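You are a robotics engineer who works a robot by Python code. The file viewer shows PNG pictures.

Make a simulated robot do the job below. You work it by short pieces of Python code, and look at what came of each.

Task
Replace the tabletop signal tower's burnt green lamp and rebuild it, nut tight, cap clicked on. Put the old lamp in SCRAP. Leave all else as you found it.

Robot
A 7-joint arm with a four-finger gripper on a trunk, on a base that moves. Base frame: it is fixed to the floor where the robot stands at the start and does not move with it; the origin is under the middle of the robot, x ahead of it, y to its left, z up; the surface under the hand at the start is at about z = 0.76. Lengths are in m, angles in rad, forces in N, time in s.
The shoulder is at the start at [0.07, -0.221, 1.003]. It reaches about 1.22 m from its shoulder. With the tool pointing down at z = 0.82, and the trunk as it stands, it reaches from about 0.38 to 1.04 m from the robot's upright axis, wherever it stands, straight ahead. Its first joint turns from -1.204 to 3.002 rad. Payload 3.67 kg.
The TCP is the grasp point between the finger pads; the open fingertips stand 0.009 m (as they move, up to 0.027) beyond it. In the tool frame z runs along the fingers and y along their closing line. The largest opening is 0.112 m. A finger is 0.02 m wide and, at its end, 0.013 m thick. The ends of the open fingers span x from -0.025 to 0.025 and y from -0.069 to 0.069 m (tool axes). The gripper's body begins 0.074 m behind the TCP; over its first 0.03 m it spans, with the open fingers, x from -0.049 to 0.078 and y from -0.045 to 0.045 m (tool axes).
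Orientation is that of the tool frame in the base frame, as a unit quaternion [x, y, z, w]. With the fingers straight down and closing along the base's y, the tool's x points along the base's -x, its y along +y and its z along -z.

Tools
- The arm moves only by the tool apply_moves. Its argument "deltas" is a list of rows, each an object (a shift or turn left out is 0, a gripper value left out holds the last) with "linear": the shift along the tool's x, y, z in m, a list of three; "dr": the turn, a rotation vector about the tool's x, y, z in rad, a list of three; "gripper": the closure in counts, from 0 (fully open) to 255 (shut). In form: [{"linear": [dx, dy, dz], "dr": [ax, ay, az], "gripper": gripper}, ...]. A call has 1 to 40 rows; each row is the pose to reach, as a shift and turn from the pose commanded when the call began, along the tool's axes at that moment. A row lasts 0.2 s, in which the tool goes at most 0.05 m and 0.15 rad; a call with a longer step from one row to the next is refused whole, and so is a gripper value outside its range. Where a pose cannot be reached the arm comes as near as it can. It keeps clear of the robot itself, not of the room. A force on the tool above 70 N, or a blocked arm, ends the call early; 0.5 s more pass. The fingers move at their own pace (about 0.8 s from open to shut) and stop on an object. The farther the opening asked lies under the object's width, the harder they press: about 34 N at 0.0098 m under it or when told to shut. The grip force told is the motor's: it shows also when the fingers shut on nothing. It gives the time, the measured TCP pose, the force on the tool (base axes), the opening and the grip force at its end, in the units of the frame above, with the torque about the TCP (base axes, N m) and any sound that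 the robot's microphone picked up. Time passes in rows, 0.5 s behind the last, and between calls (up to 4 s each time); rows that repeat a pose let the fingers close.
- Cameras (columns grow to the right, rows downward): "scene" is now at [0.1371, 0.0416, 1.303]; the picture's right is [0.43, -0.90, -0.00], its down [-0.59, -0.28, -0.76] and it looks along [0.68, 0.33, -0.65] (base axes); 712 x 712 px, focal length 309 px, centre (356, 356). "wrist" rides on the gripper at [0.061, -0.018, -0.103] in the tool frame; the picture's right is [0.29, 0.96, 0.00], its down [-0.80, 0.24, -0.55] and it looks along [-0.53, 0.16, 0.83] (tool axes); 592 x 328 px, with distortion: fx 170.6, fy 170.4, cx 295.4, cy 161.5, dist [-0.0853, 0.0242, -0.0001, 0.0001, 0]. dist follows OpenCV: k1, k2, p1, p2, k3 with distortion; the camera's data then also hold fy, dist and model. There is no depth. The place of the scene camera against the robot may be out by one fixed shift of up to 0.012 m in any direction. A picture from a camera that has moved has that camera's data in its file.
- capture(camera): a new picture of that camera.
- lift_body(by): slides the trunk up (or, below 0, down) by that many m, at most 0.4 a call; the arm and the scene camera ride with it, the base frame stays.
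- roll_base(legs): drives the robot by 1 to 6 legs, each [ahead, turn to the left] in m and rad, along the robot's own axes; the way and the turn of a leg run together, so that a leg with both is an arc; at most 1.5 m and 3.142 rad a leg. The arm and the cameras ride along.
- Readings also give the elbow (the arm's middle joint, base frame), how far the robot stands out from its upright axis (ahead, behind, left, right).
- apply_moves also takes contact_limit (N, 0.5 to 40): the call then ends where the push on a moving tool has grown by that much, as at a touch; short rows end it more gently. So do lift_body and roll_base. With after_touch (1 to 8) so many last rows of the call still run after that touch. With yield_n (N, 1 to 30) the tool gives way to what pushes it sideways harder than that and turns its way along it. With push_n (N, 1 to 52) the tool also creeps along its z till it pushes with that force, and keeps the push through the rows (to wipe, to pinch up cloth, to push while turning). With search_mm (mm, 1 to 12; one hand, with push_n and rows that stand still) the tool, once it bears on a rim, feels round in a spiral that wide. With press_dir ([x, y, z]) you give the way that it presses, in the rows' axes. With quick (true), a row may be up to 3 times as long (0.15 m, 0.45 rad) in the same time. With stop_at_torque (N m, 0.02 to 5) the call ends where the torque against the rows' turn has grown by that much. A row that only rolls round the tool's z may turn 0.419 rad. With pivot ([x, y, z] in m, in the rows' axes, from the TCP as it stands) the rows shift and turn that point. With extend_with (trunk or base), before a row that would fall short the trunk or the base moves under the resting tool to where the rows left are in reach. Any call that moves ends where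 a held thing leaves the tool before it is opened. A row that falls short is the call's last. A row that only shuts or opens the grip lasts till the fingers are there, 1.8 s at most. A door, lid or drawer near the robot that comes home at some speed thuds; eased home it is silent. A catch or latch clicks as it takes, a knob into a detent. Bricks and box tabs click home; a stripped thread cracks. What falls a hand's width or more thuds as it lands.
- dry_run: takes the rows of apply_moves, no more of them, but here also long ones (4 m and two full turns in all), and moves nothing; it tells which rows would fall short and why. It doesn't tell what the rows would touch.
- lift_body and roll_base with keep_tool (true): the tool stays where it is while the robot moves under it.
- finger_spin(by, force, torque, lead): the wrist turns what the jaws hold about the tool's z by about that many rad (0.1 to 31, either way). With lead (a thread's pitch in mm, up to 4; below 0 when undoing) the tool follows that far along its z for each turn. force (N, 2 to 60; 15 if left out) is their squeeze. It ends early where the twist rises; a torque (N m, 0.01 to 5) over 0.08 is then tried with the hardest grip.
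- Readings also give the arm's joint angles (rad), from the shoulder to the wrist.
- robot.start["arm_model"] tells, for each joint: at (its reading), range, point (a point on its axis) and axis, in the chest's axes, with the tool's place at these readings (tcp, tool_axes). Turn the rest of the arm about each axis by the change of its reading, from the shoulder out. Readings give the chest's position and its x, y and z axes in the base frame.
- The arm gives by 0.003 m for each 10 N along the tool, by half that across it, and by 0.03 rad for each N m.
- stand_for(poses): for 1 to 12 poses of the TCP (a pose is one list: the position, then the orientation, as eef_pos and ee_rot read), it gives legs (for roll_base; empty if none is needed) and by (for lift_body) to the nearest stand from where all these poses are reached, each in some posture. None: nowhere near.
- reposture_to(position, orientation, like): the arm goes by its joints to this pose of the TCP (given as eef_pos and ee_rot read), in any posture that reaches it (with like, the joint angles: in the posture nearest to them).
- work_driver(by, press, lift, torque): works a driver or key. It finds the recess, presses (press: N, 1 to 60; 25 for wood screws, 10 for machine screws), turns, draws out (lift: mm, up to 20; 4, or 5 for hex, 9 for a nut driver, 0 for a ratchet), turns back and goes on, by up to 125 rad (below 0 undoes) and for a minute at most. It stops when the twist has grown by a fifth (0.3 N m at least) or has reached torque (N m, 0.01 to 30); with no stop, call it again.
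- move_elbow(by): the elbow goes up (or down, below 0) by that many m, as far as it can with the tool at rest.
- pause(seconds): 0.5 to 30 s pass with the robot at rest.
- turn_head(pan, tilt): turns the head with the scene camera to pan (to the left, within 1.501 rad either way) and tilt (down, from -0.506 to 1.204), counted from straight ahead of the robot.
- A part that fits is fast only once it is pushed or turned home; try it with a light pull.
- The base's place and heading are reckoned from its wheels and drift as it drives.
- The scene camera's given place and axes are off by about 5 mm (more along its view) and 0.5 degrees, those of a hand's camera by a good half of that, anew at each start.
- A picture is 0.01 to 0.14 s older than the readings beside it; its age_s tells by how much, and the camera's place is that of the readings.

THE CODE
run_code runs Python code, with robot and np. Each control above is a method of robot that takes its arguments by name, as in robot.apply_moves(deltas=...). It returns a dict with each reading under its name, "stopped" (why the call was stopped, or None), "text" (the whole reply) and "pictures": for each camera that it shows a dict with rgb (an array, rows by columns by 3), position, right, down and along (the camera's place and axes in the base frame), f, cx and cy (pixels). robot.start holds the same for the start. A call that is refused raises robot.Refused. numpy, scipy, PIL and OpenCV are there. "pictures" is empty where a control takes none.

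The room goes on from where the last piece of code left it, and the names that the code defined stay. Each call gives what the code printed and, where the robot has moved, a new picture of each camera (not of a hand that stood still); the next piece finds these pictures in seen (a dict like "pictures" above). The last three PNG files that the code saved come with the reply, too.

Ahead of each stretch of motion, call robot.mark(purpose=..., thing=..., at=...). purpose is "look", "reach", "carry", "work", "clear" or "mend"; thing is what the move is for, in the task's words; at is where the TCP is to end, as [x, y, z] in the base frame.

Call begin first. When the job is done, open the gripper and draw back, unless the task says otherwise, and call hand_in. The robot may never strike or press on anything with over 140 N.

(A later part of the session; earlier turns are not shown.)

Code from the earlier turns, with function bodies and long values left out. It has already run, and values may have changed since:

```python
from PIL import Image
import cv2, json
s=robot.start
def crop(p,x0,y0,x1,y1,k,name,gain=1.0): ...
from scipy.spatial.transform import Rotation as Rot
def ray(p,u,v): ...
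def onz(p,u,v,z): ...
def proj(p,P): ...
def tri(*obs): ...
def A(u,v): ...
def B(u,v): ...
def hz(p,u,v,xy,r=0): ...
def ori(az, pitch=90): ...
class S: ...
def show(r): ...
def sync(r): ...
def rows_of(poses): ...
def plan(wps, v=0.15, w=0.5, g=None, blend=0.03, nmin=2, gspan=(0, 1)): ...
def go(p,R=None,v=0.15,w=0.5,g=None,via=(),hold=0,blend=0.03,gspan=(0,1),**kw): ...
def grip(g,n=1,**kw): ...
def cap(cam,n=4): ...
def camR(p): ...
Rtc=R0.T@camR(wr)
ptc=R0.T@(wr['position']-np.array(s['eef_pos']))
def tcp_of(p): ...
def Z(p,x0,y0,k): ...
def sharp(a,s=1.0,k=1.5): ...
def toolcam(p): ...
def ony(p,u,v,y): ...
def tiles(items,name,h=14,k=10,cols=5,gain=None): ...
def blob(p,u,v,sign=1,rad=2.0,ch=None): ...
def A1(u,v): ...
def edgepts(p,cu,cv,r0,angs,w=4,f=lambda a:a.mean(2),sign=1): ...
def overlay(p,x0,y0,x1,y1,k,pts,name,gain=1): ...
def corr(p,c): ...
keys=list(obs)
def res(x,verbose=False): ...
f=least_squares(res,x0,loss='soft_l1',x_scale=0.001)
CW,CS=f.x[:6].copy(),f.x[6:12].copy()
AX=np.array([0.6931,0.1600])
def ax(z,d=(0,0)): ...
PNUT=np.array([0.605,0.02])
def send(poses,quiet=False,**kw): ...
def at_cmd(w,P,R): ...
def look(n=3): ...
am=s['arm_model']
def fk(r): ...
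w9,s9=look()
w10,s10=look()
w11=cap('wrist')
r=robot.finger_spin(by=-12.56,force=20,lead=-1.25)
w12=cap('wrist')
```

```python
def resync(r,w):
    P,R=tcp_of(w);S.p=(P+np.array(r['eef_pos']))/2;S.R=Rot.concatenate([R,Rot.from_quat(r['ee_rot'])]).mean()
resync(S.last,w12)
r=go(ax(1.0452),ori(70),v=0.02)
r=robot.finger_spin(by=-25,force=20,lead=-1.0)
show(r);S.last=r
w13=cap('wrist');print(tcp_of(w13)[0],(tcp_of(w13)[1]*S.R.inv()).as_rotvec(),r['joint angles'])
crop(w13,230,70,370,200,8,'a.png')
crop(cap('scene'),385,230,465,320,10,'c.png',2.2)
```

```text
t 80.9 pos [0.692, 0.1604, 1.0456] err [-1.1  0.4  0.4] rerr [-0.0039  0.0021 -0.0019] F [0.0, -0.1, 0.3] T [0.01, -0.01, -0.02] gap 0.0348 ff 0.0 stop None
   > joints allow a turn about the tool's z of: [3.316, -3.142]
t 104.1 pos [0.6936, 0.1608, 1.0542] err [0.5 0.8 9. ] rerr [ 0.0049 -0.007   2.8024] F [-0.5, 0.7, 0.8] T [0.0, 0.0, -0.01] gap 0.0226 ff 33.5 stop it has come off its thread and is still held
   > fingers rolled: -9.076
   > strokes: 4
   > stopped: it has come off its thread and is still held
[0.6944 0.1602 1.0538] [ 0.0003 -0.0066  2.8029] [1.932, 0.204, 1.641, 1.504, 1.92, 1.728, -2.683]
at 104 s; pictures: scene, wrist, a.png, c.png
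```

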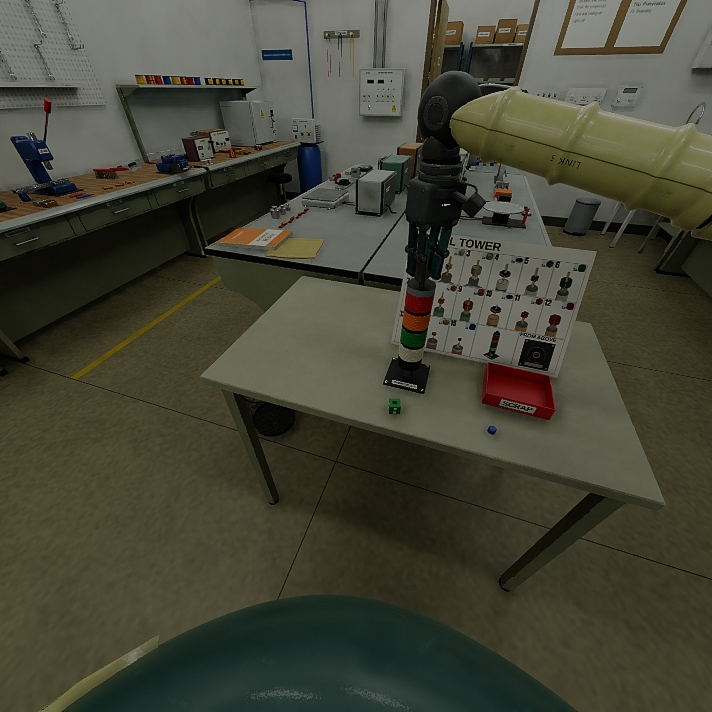

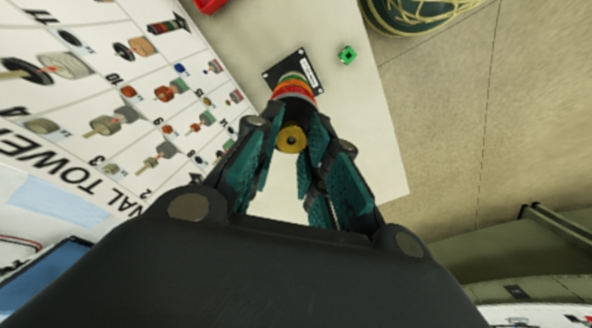

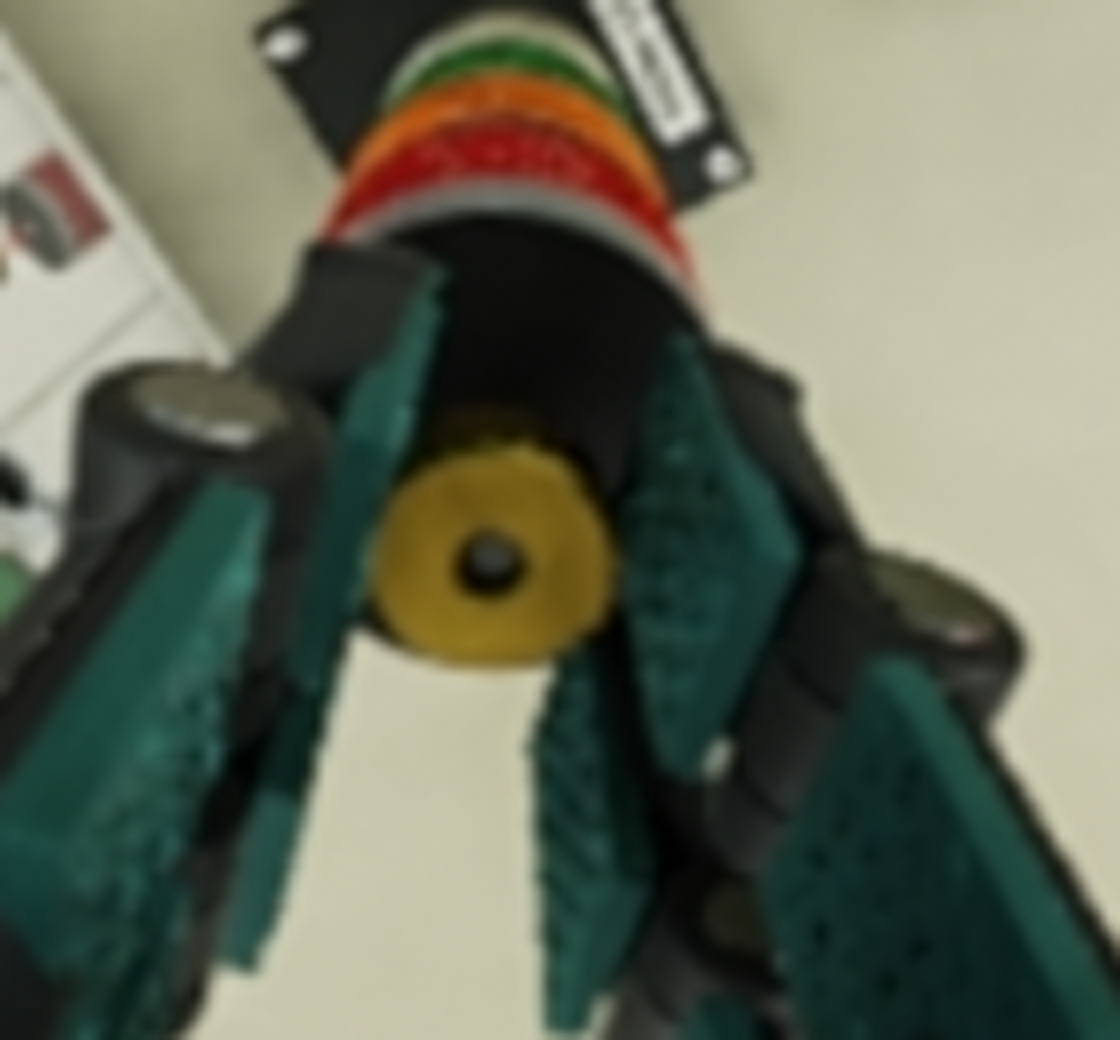

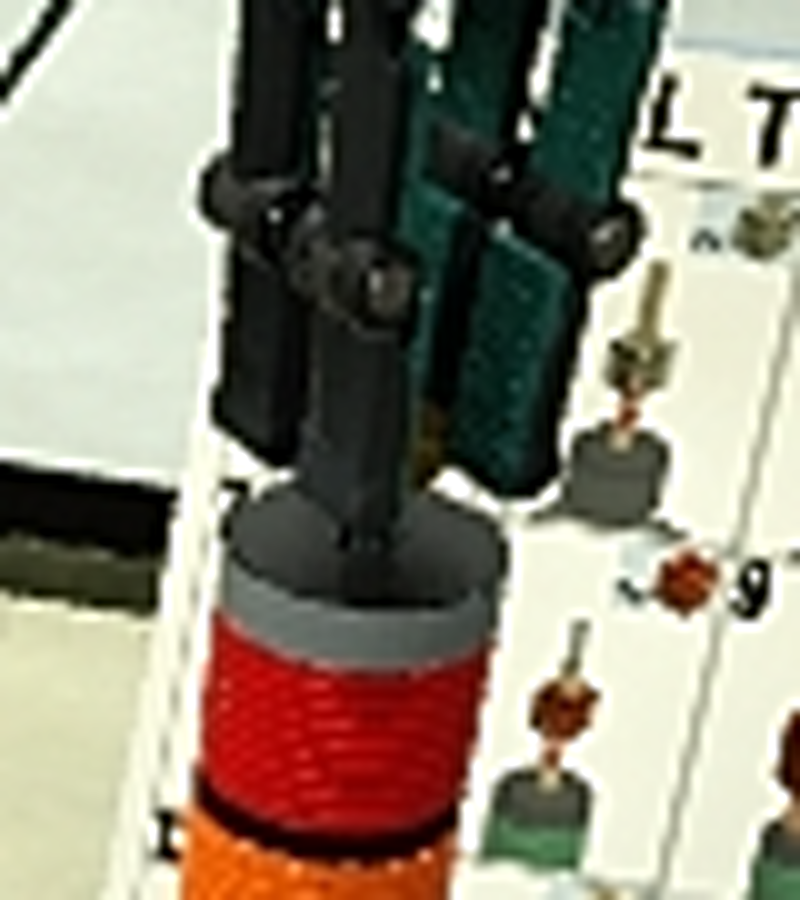

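```python
resync(S.last,w13);S.g=255;print(S.last['elbow'],S.p)
w13,s13=look(10)
P=f.x[16:].reshape(-1,3);BL=P[keys.index('shBL')]-[0,0,.003];TR=P[keys.index('shTR')]-[0,0,.003]
e1_=np.array([np.sin(np.radians(7.2)),-np.cos(np.radians(7.2)),0]);d=TR-BL;wd=d@e1_;e2_=d-wd*e1_;ht=np.linalg.norm(e2_);e2_/=ht;print(wd,ht,e2_)
def rect(p,u0,u1,v0,v1,ppm):
    uu,vv=np.meshgrid(np.arange(u0,u1,1/ppm),np.arange(v1,v0,-1/ppm))
    X=BL+uu.reshape(-1,1)*e1_+vv.reshape(-1,1)*e2_;q=proj(p,X).reshape(*uu.shape,2).astype(np.float32)
    return np.clip(cv2.remap(sharp(np.asarray(p['rgb'],np.float32),1,1).astype(np.float32),q[...,0],q[...,1],cv2.INTER_CUBIC),0,255)
a=rect(w13,0,0.33,0,0.28,4500);a=255*(a/255)**0.75
Image.fromarray(a.astype(np.uint8)).save('a.png')
a=rect(w10,0,0.25,0,0.28,4500);a=255*(a/255)**0.75
Image.fromarray(a.astype(np.uint8)).save('b.png')
```

```text
[0.5516, -0.2923, 1.1898] [0.694  0.1605 1.054 ]
tcp now [0.6944 0.1602 1.0538] err [ 0.4 -0.3 -0.2] [-0.0004 -0.0016  0.0003]
0.41735415273760695 0.29679381039073643 [0.4939 0.0624 0.8673]
at 104 s; pictures: a.png, b.png
```

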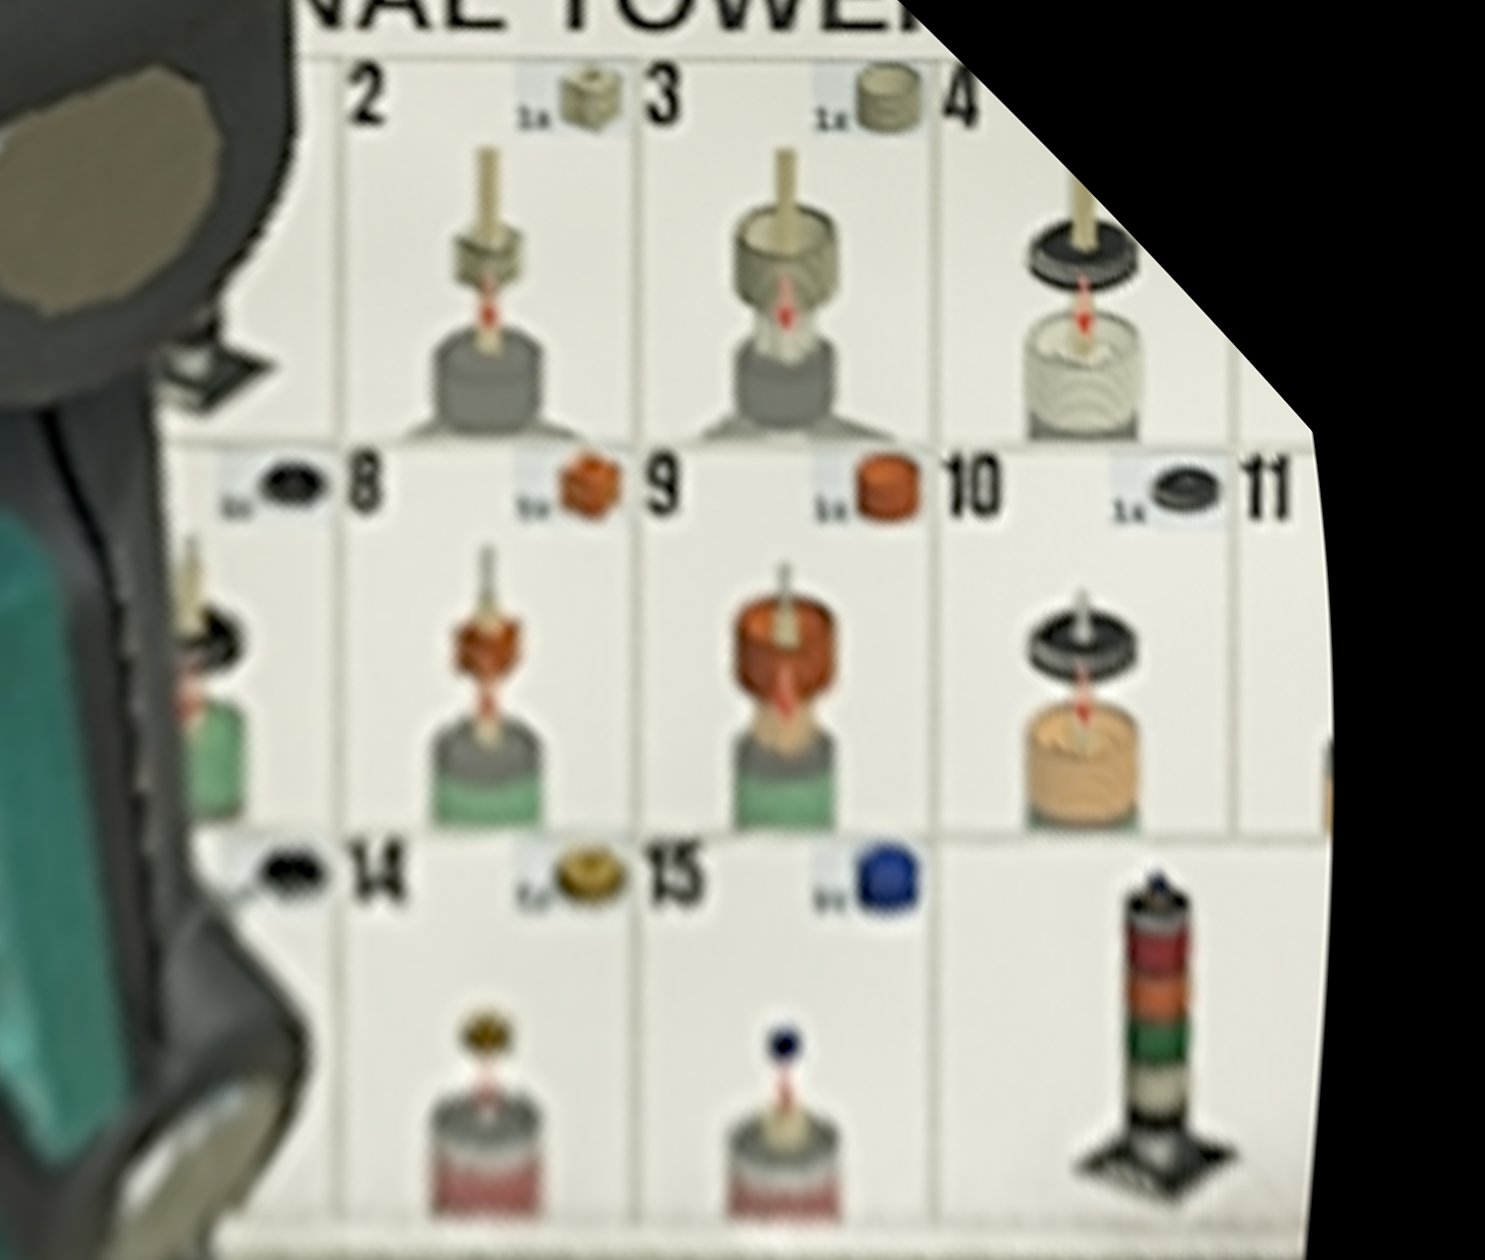

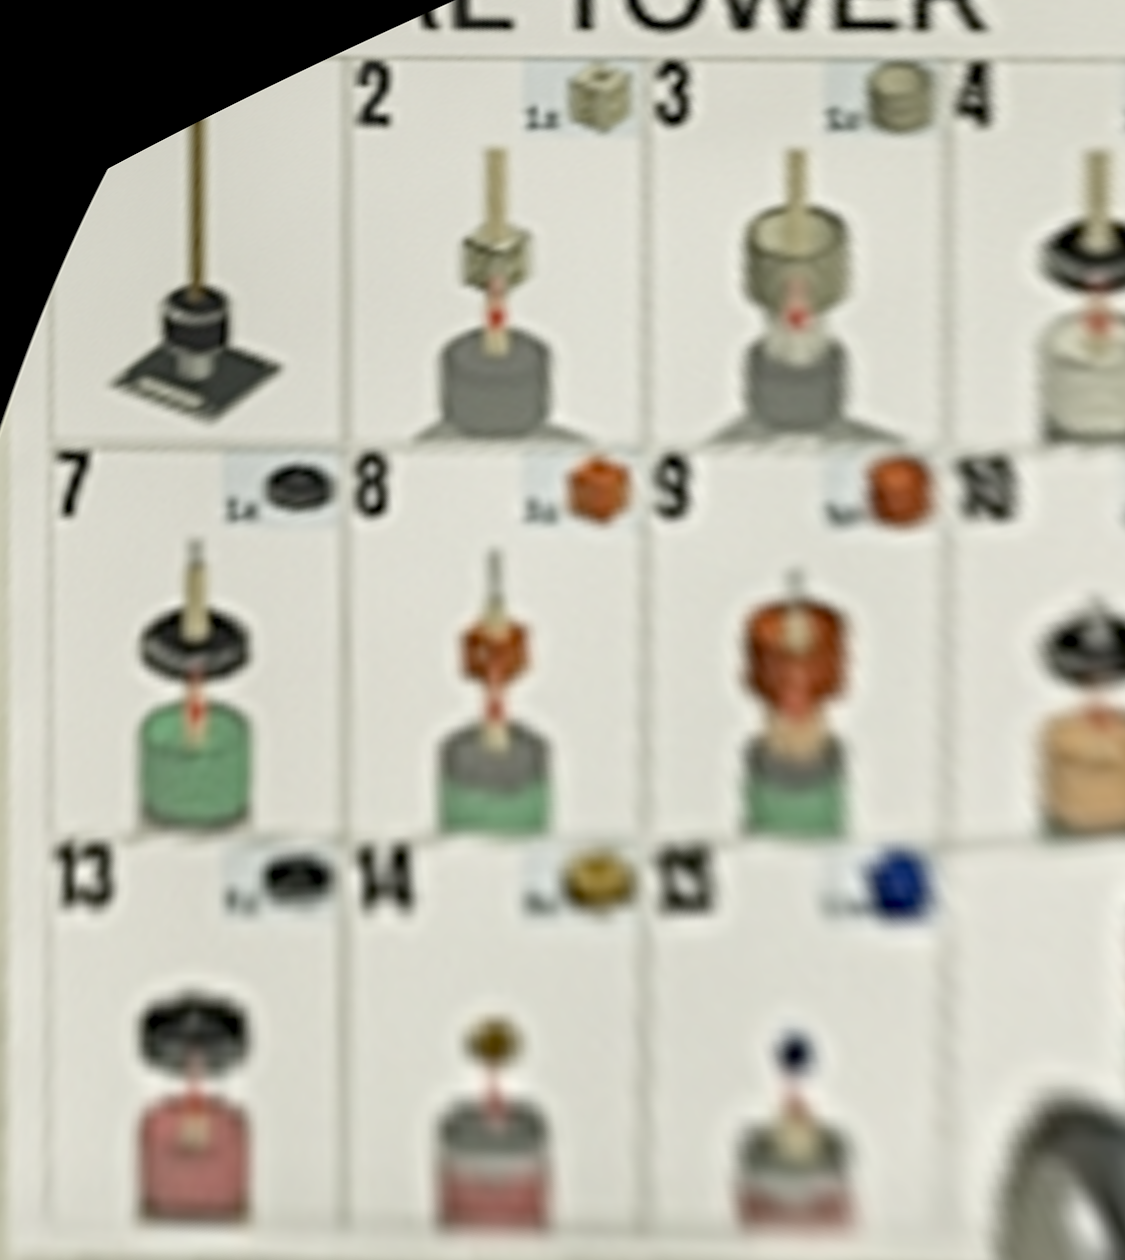

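```python
robot.mark(purpose='carry',thing='nut',at=[*PNUT,0.79])
r=go([*PNUT,0.797],ori(70),via=[(ax(1.10),ori(230.6)),([0.615,0.03,1.08],ori(175)),([*PNUT,0.84],ori(70))],v=0.17,w=0.65,blend=0.02)
r=go([*PNUT,0.783],v=0.008,contact_limit=2.5)
print(r['joint angles'],r['elbow'],r['chest position'])
w14,s14=look()
crop(w14,230,70,370,200,7,'a.png')
```

```text
t 110.0 pos [0.6041, 0.0193, 0.7993] err [-0.9 -0.7  2.3] rerr [-0.0039  0.0021  0.0037] F [-0.1, -0.1, -0.4] T [-0.06, -0.03, 0.0] gap 0.0226 ff 34.0 stop None
   > joints allow a turn about the tool's z of: [3.491, -3.142]
t 112.0 pos [0.6053, 0.0195, 0.7927] err [ 0.3 -0.5  0. ] rerr [-0.0044 -0.0007  0.0037] F [0.8, -0.3, 1.4] T [0.02, -0.04, 0.0] gap 0.0226 ff 33.6 stop stopped in row 7: the force on the tool changed by as much as was asked; the commanded pose now lies on the row's line, as far along as the tool got
   > joints allow a turn about the tool's z of: [3.491, -3.142]
   > stopped in row 7: the force on the tool changed by as much as was asked; the commanded pose now lies on the row's line, as far along as the tool got
[2.016, 0.445, 1.094, 2.039, 1.827, 1.166, 0.22] [0.5118, -0.4168, 1.1969] [0.0003, 0.0007, 1.0015]
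tcp now [0.605  0.02   0.7916] err [ 0.   0.  -1.1] [-0.0037  0.0003  0.0044]
at 112 s; pictures: scene, wrist, a.png
```

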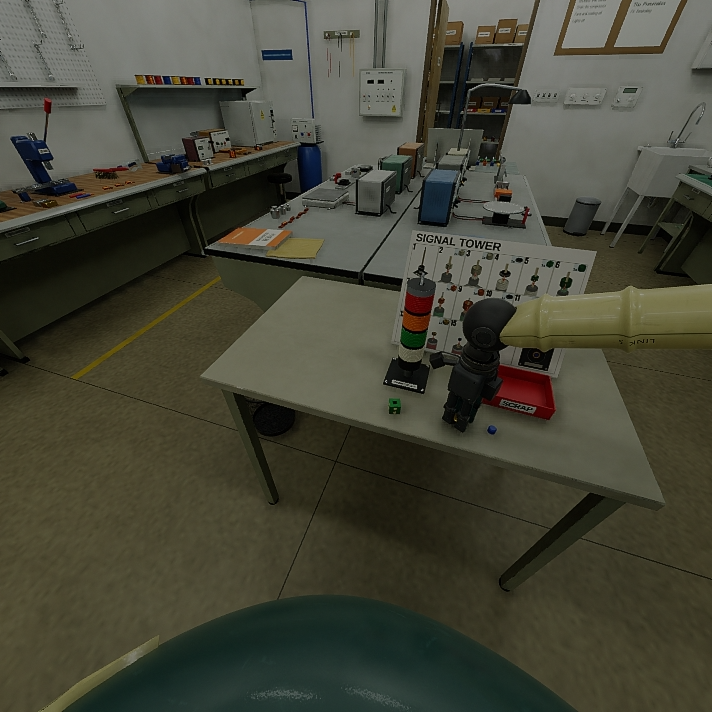

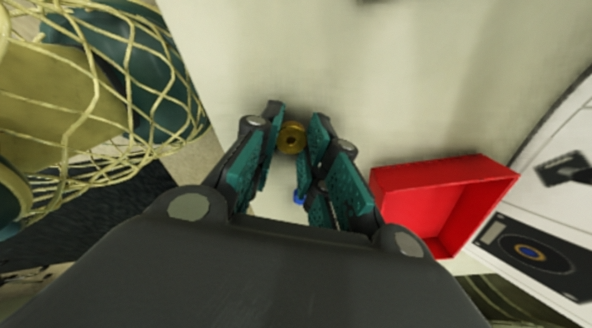

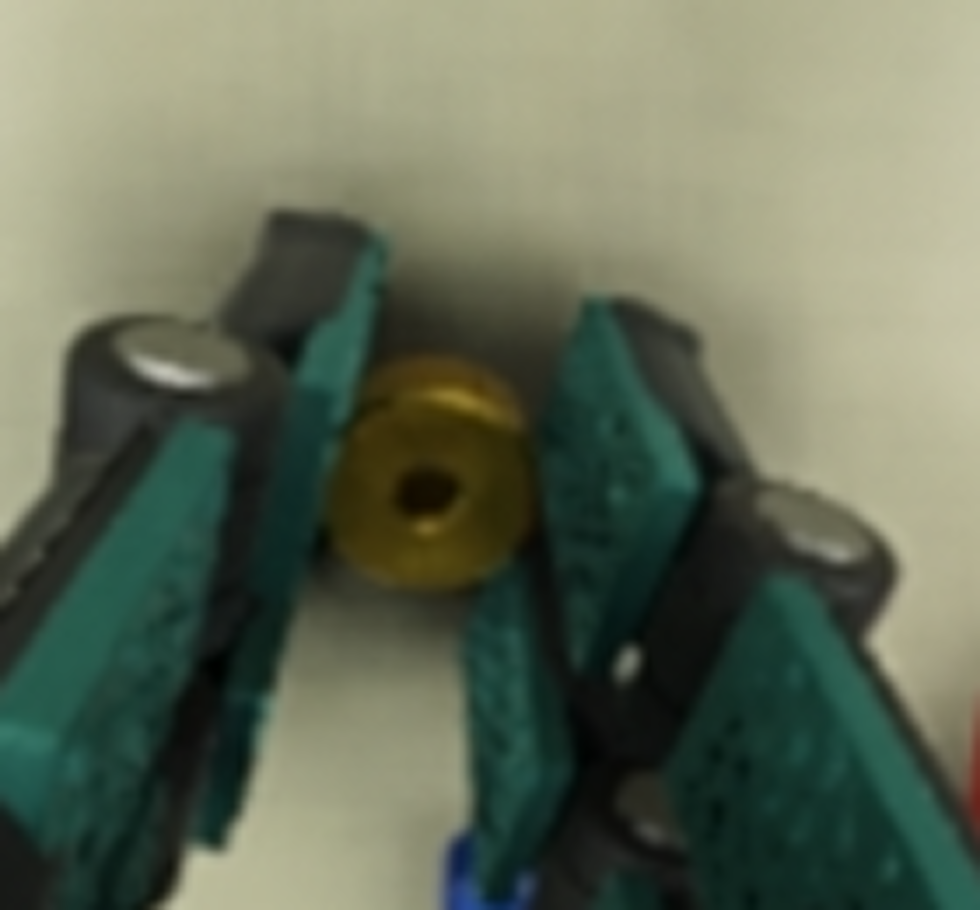

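```python
S.R=Rot.from_rotvec([-0.004,0.0005,0.0038])*S.R;S.p[2]=0.792
RNUT=S.R
robot.mark(purpose='clear',thing='nut',at=[*PNUT,0.83])
ps=[(S.p,S.R,200),(S.p,S.R,180),(S.p,S.R,160)]
S.g=160
ps+=plan([([*PNUT,0.83],None)],v=0.1,g=150)
r=send(ps)
w15,s15=look()
AZ=55;RS=ori(AZ,20);H=np.array([np.cos(np.radians(AZ)),np.sin(np.radians(AZ)),0]);Y=np.cross([0,0,1],H)
ZG=0.913
robot.mark(purpose='reach',thing='green lens with the tiers above it',at=(ax(ZG)-0.004*H).tolist())
r=go(ax(ZG)-0.075*H,RS,via=[([0.607,0.03,0.89],ori(62,55))],g=55,v=0.15,w=0.55)
print(r['joint angles'],r['elbow'],r['chest position'])
w16,s16=look()
def ring(c,z,r,n=36): 
    a=np.linspace(0,2*np.pi,n,endpoint=False);return np.c_[c[0]+r*np.cos(a),c[1]+r*np.sin(a),np.full(n,z)]
def front(p,pts,c): return pts[(pts[:,:2]-c)@(p['position'][:2]-c)>0]
pts=np.vstack([ring(AX,z,0.0275) for z in (0.869,0.913,0.957,0.999,1.011)])
overlay(w16,180,0,420,240,5,proj(w16,front(w16,pts,AX)),'a.png')
overlay(s15,385,255,455,385,9,proj(s15,front(s15,pts,AX)),'c.png',2)
```

```text
t 114.0 pos [0.6059, 0.0199, 0.8307] err [ 0.9 -0.1  0.7] rerr [ 0.0024 -0.0016 -0.0001] F [-0.2, 0.0, 0.1] T [0.02, -0.02, 0.0] gap 0.0444 ff 0.0 stop None
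   > joints allow a turn about the tool's z of: [3.491, -3.142]
tcp now [0.6057 0.0191 0.8294] err [ 0.7 -0.9 -0.6] [0.0021 0.0006 0.0009]
t 117.7 pos [0.6497, 0.0982, 0.9126] err [-0.4 -0.4 -0.4] rerr [ 0.002  -0.0038 -0.0034] F [-0.1, 0.4, 0.3] T [0.03, -0.04, 0.0] gap 0.088 ff 0.1 stop None
   > joints allow a turn about the tool's z of: [2.793, -5.061]
[1.623, 0.749, 1.48, 2.285, 0.499, 0.63, 1.187] [0.4778, -0.5476, 1.0212] [0.0002, 0.0007, 1.0015]
tcp now [0.6491 0.0981 0.9125] err [-1.  -0.5 -0.5] [ 0.0013 -0.0043 -0.0054]
at 118 s; pictures: scene, wrist, a.png, c.png
```

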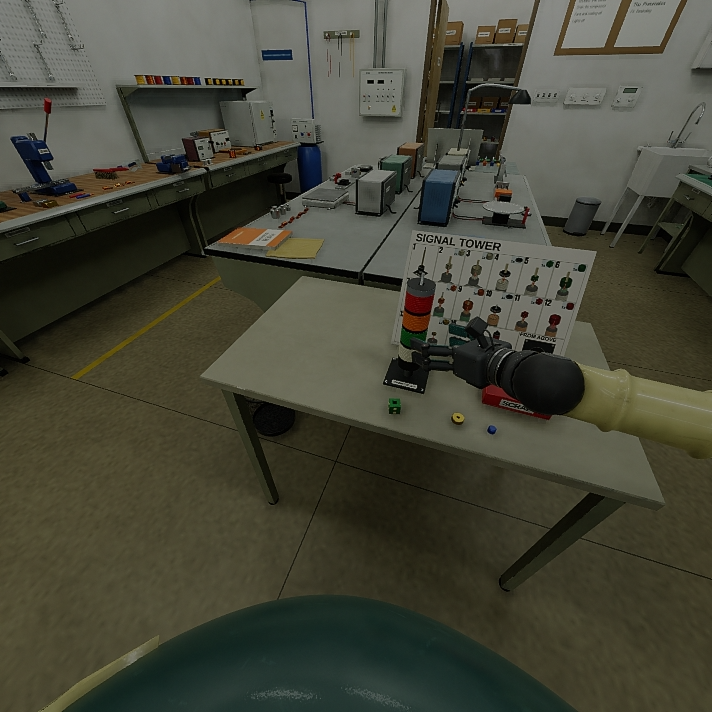

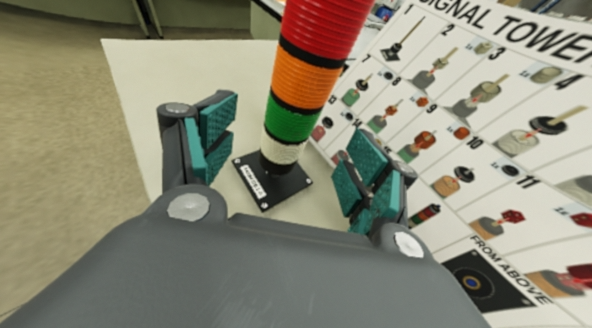

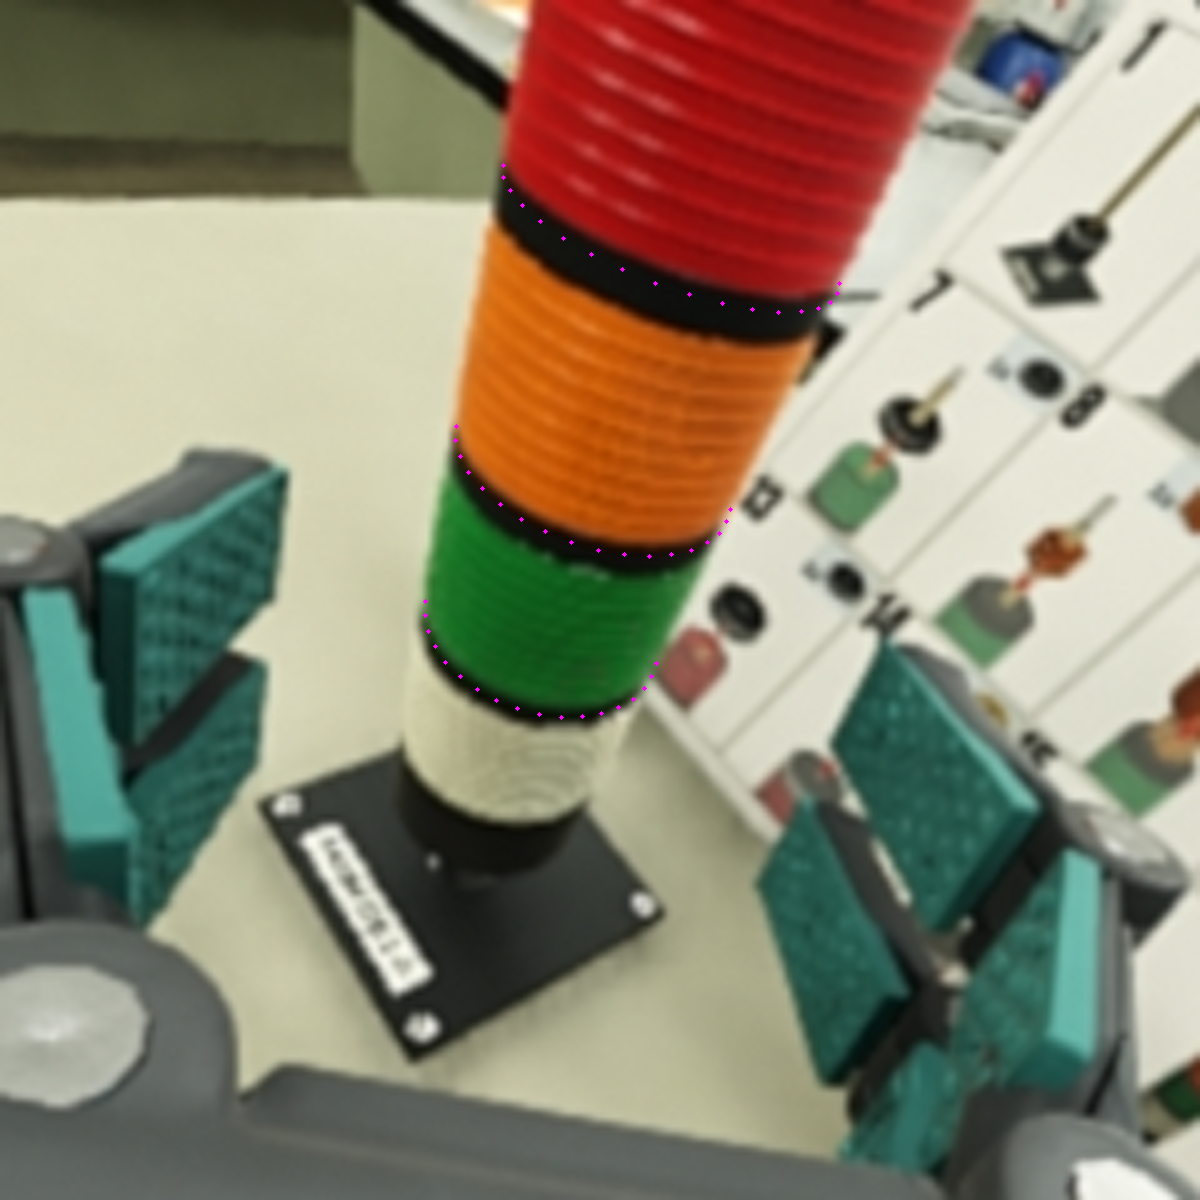

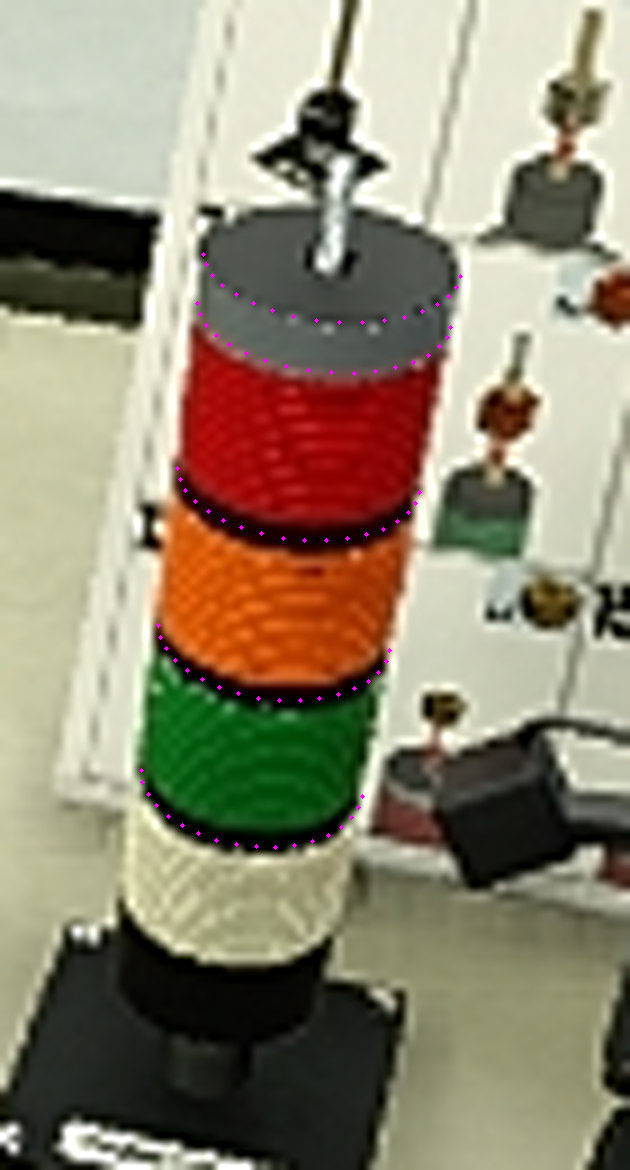

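```python
ZG=0.912
G=ax(ZG)-0.004*H
r=go(G,v=0.07,g=90)
print(r['joint angles'],r['elbow'],r['chest position'])
w17,s17=look()
overlay(w17,130,0,470,240,4,proj(w17,front(w17,pts,AX)),'a.png')
crop(s17,375,255,495,395,8,'c.png',2)
```

```text
t 120.2 pos [0.6912, 0.156, 0.9131] err [ 0.4 -0.7  1.1] rerr [ 0.0034  0.0006 -0.0003] F [-0.7, 0.3, -0.4] T [-0.02, -0.01, 0.01] gap 0.0712 ff 0.1 stop None
   > joints allow a turn about the tool's z of: [2.793, -4.538]
[1.623, 0.613, 1.482, 2.145, 0.508, 0.621, 1.192] [0.5157, -0.4906, 1.0237] [0.0004, 0.0006, 1.0015]
tcp now [0.6914 0.1563 0.9137] err [ 0.6 -0.4  1.7] [ 0.0029  0.0006 -0.0013]
at 120 s; pictures: scene, wrist, a.png, c.png
```

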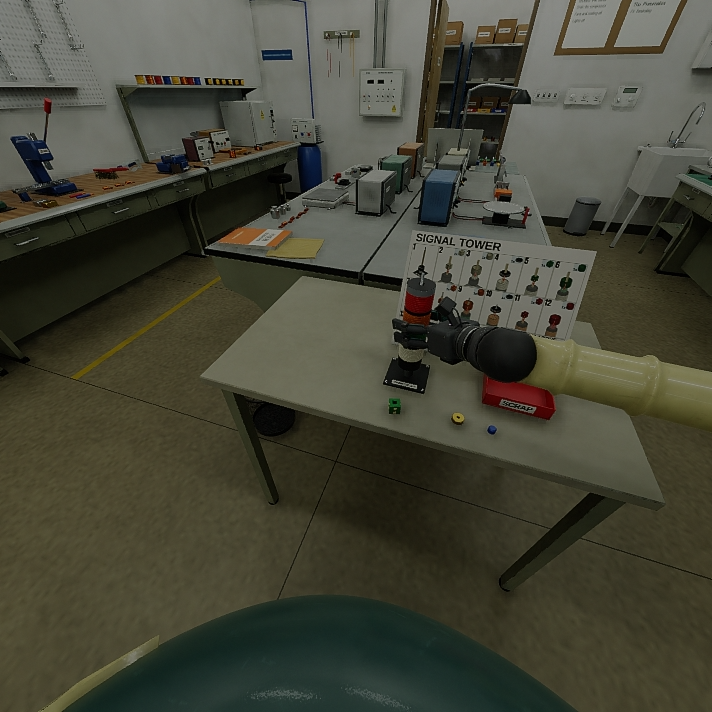

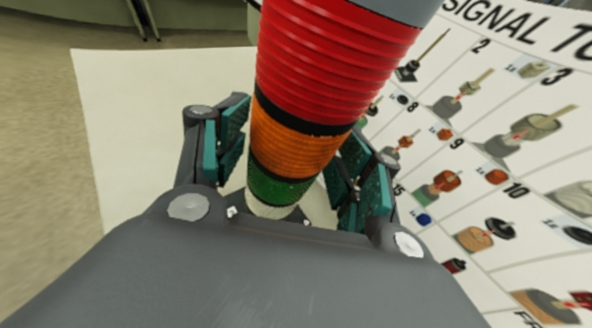

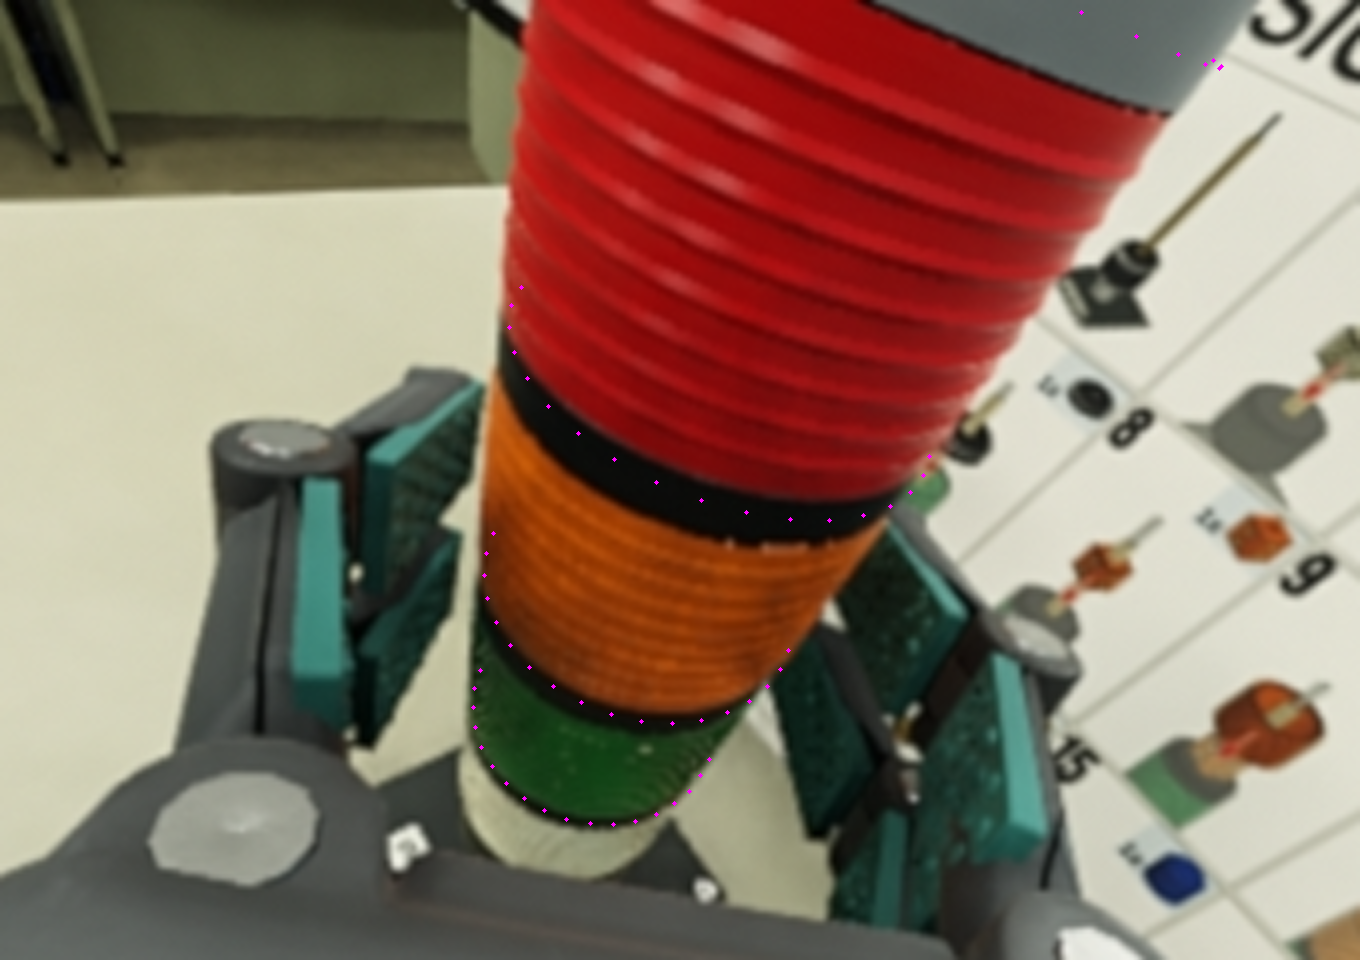

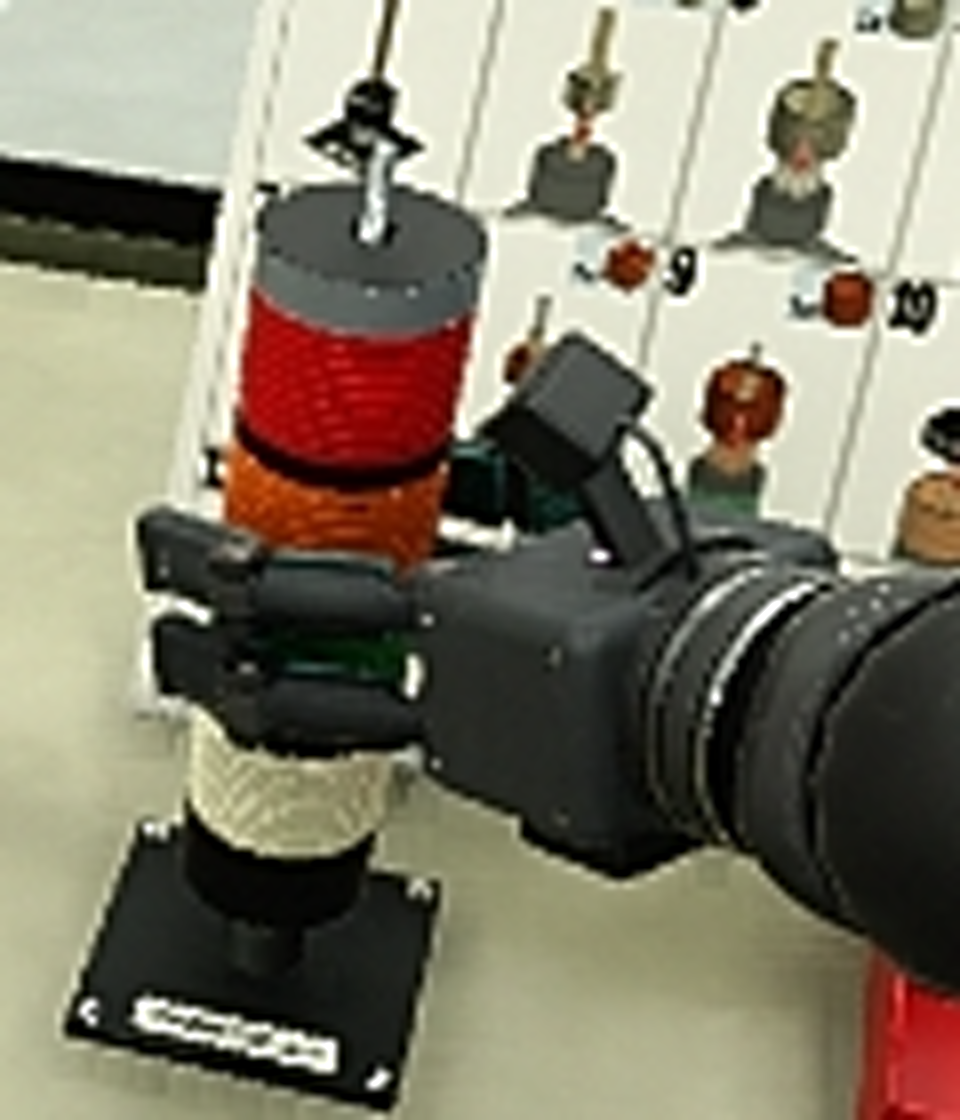

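```python
S.p=S.p+[0.0005,-0.0005,0.0007];S.R=Rot.from_rotvec([0.003,0.0003,-0.001])*S.R
r=send([(G,RS,g) for g in (105,118,126,134,143,143,143)])
w18,s18=look()
overlay(w18,130,0,470,240,4,proj(w18,front(w18,pts,AX)),'a.png')
```

```text
t 121.7 pos [0.6909, 0.1563, 0.9131] err [ 0.1 -0.4  1.1] rerr [ 0.0007 -0.0014 -0.0036] F [-0.6, 1.1, 1.1] T [0.07, 0.02, -0.01] gap 0.0554 ff 18.5 stop None
   > mean force: [-0.42, 0.61, 0.63]
   > joints allow a turn about the tool's z of: [2.793, -4.538]
tcp now [0.6911 0.1566 0.9137] err [ 0.3 -0.1  1.7] [ 0.0011 -0.0002 -0.0006]
at 122 s; pictures: scene, wrist, a.png
```

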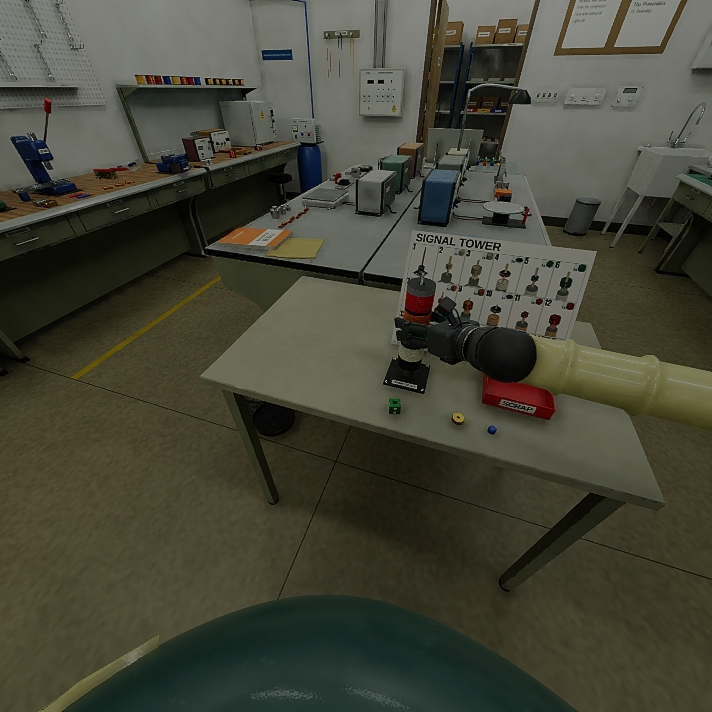

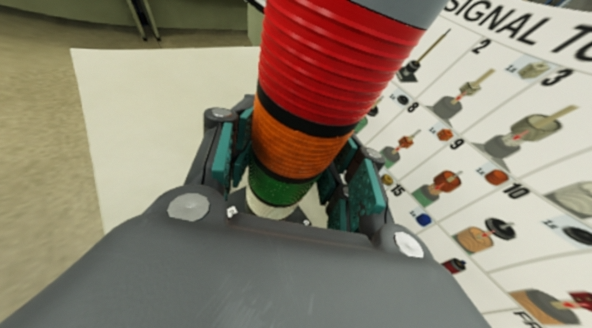

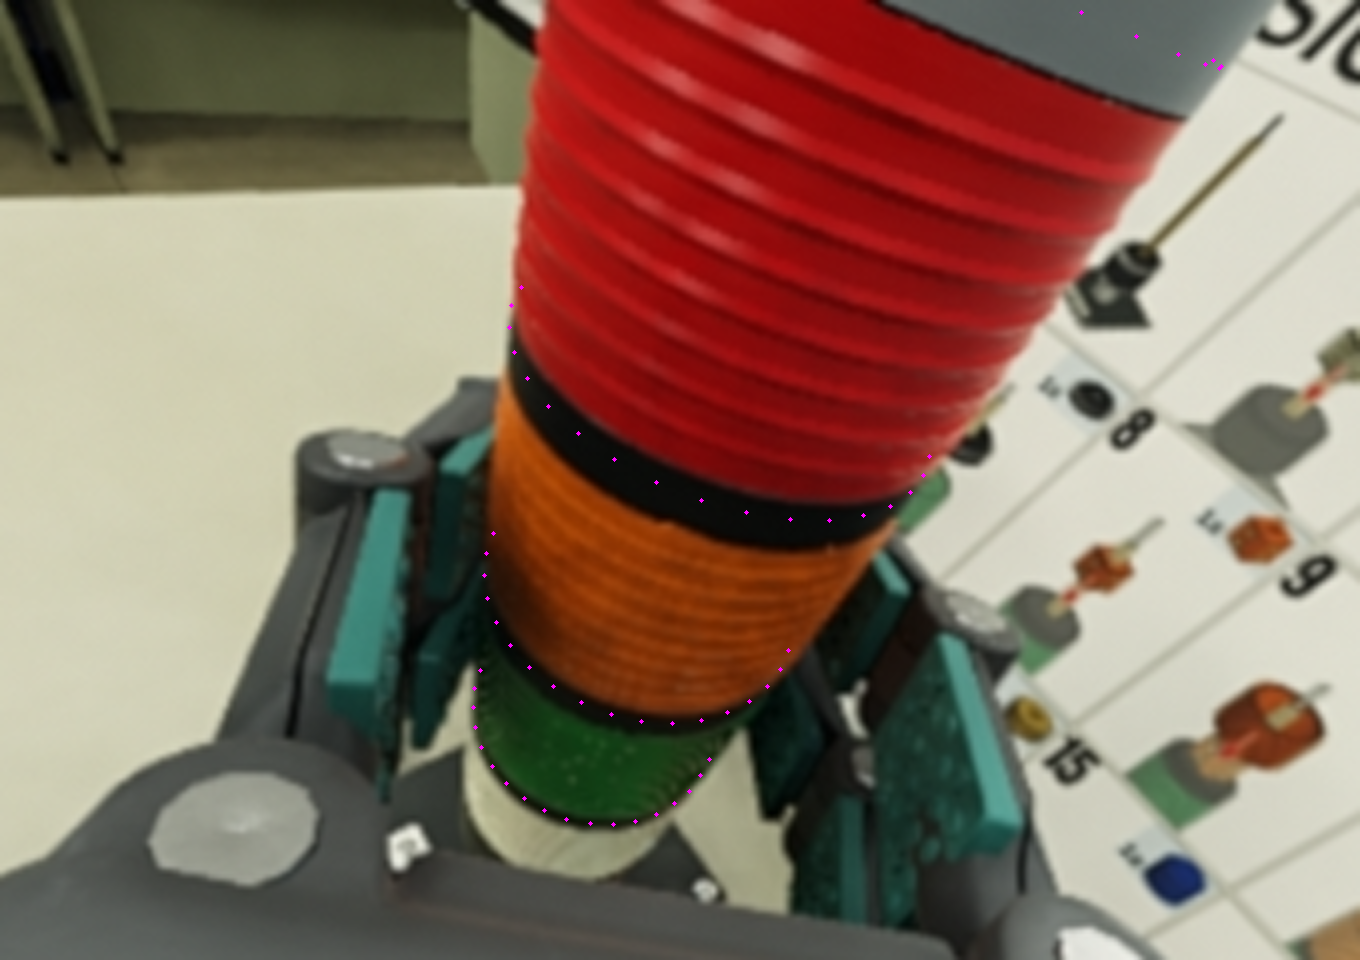

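```python
UP=np.array([0,0,1.])
robot.mark(purpose='carry',thing='green lens with the tiers above it',at=[0.628,0.317,0.80])
r=go(G+0.05*UP,v=0.022,contact_limit=8)
print(r['joint angles'],r['elbow'],r['chest position'])
w19,s19=look()
crop(w19,130,0,470,240,4,'a.png')
crop(s19,375,225,495,395,7,'c.png',2)
```

```text
t 124.9 pos [0.6925, 0.1549, 0.9606] err [ 1.7 -1.8 -1.4] rerr [-0.001  -0.0004 -0.0016] F [-1.0, 1.0, -2.7] T [-0.01, 0.02, 0.01] gap 0.0554 ff 18.2 stop None
   > joints allow a turn about the tool's z of: [2.793, -4.887]
[1.709, 0.613, 1.494, 2.143, 0.627, 0.623, 1.159] [0.5126, -0.4916, 1.06] [0.0005, 0.0007, 1.0021]
tcp now [0.6903 0.1568 0.9605] err [-0.5  0.1 -1.5] [-0.0009 -0.0026 -0.0017]
at 125 s; pictures: scene, wrist, a.png, c.png
```

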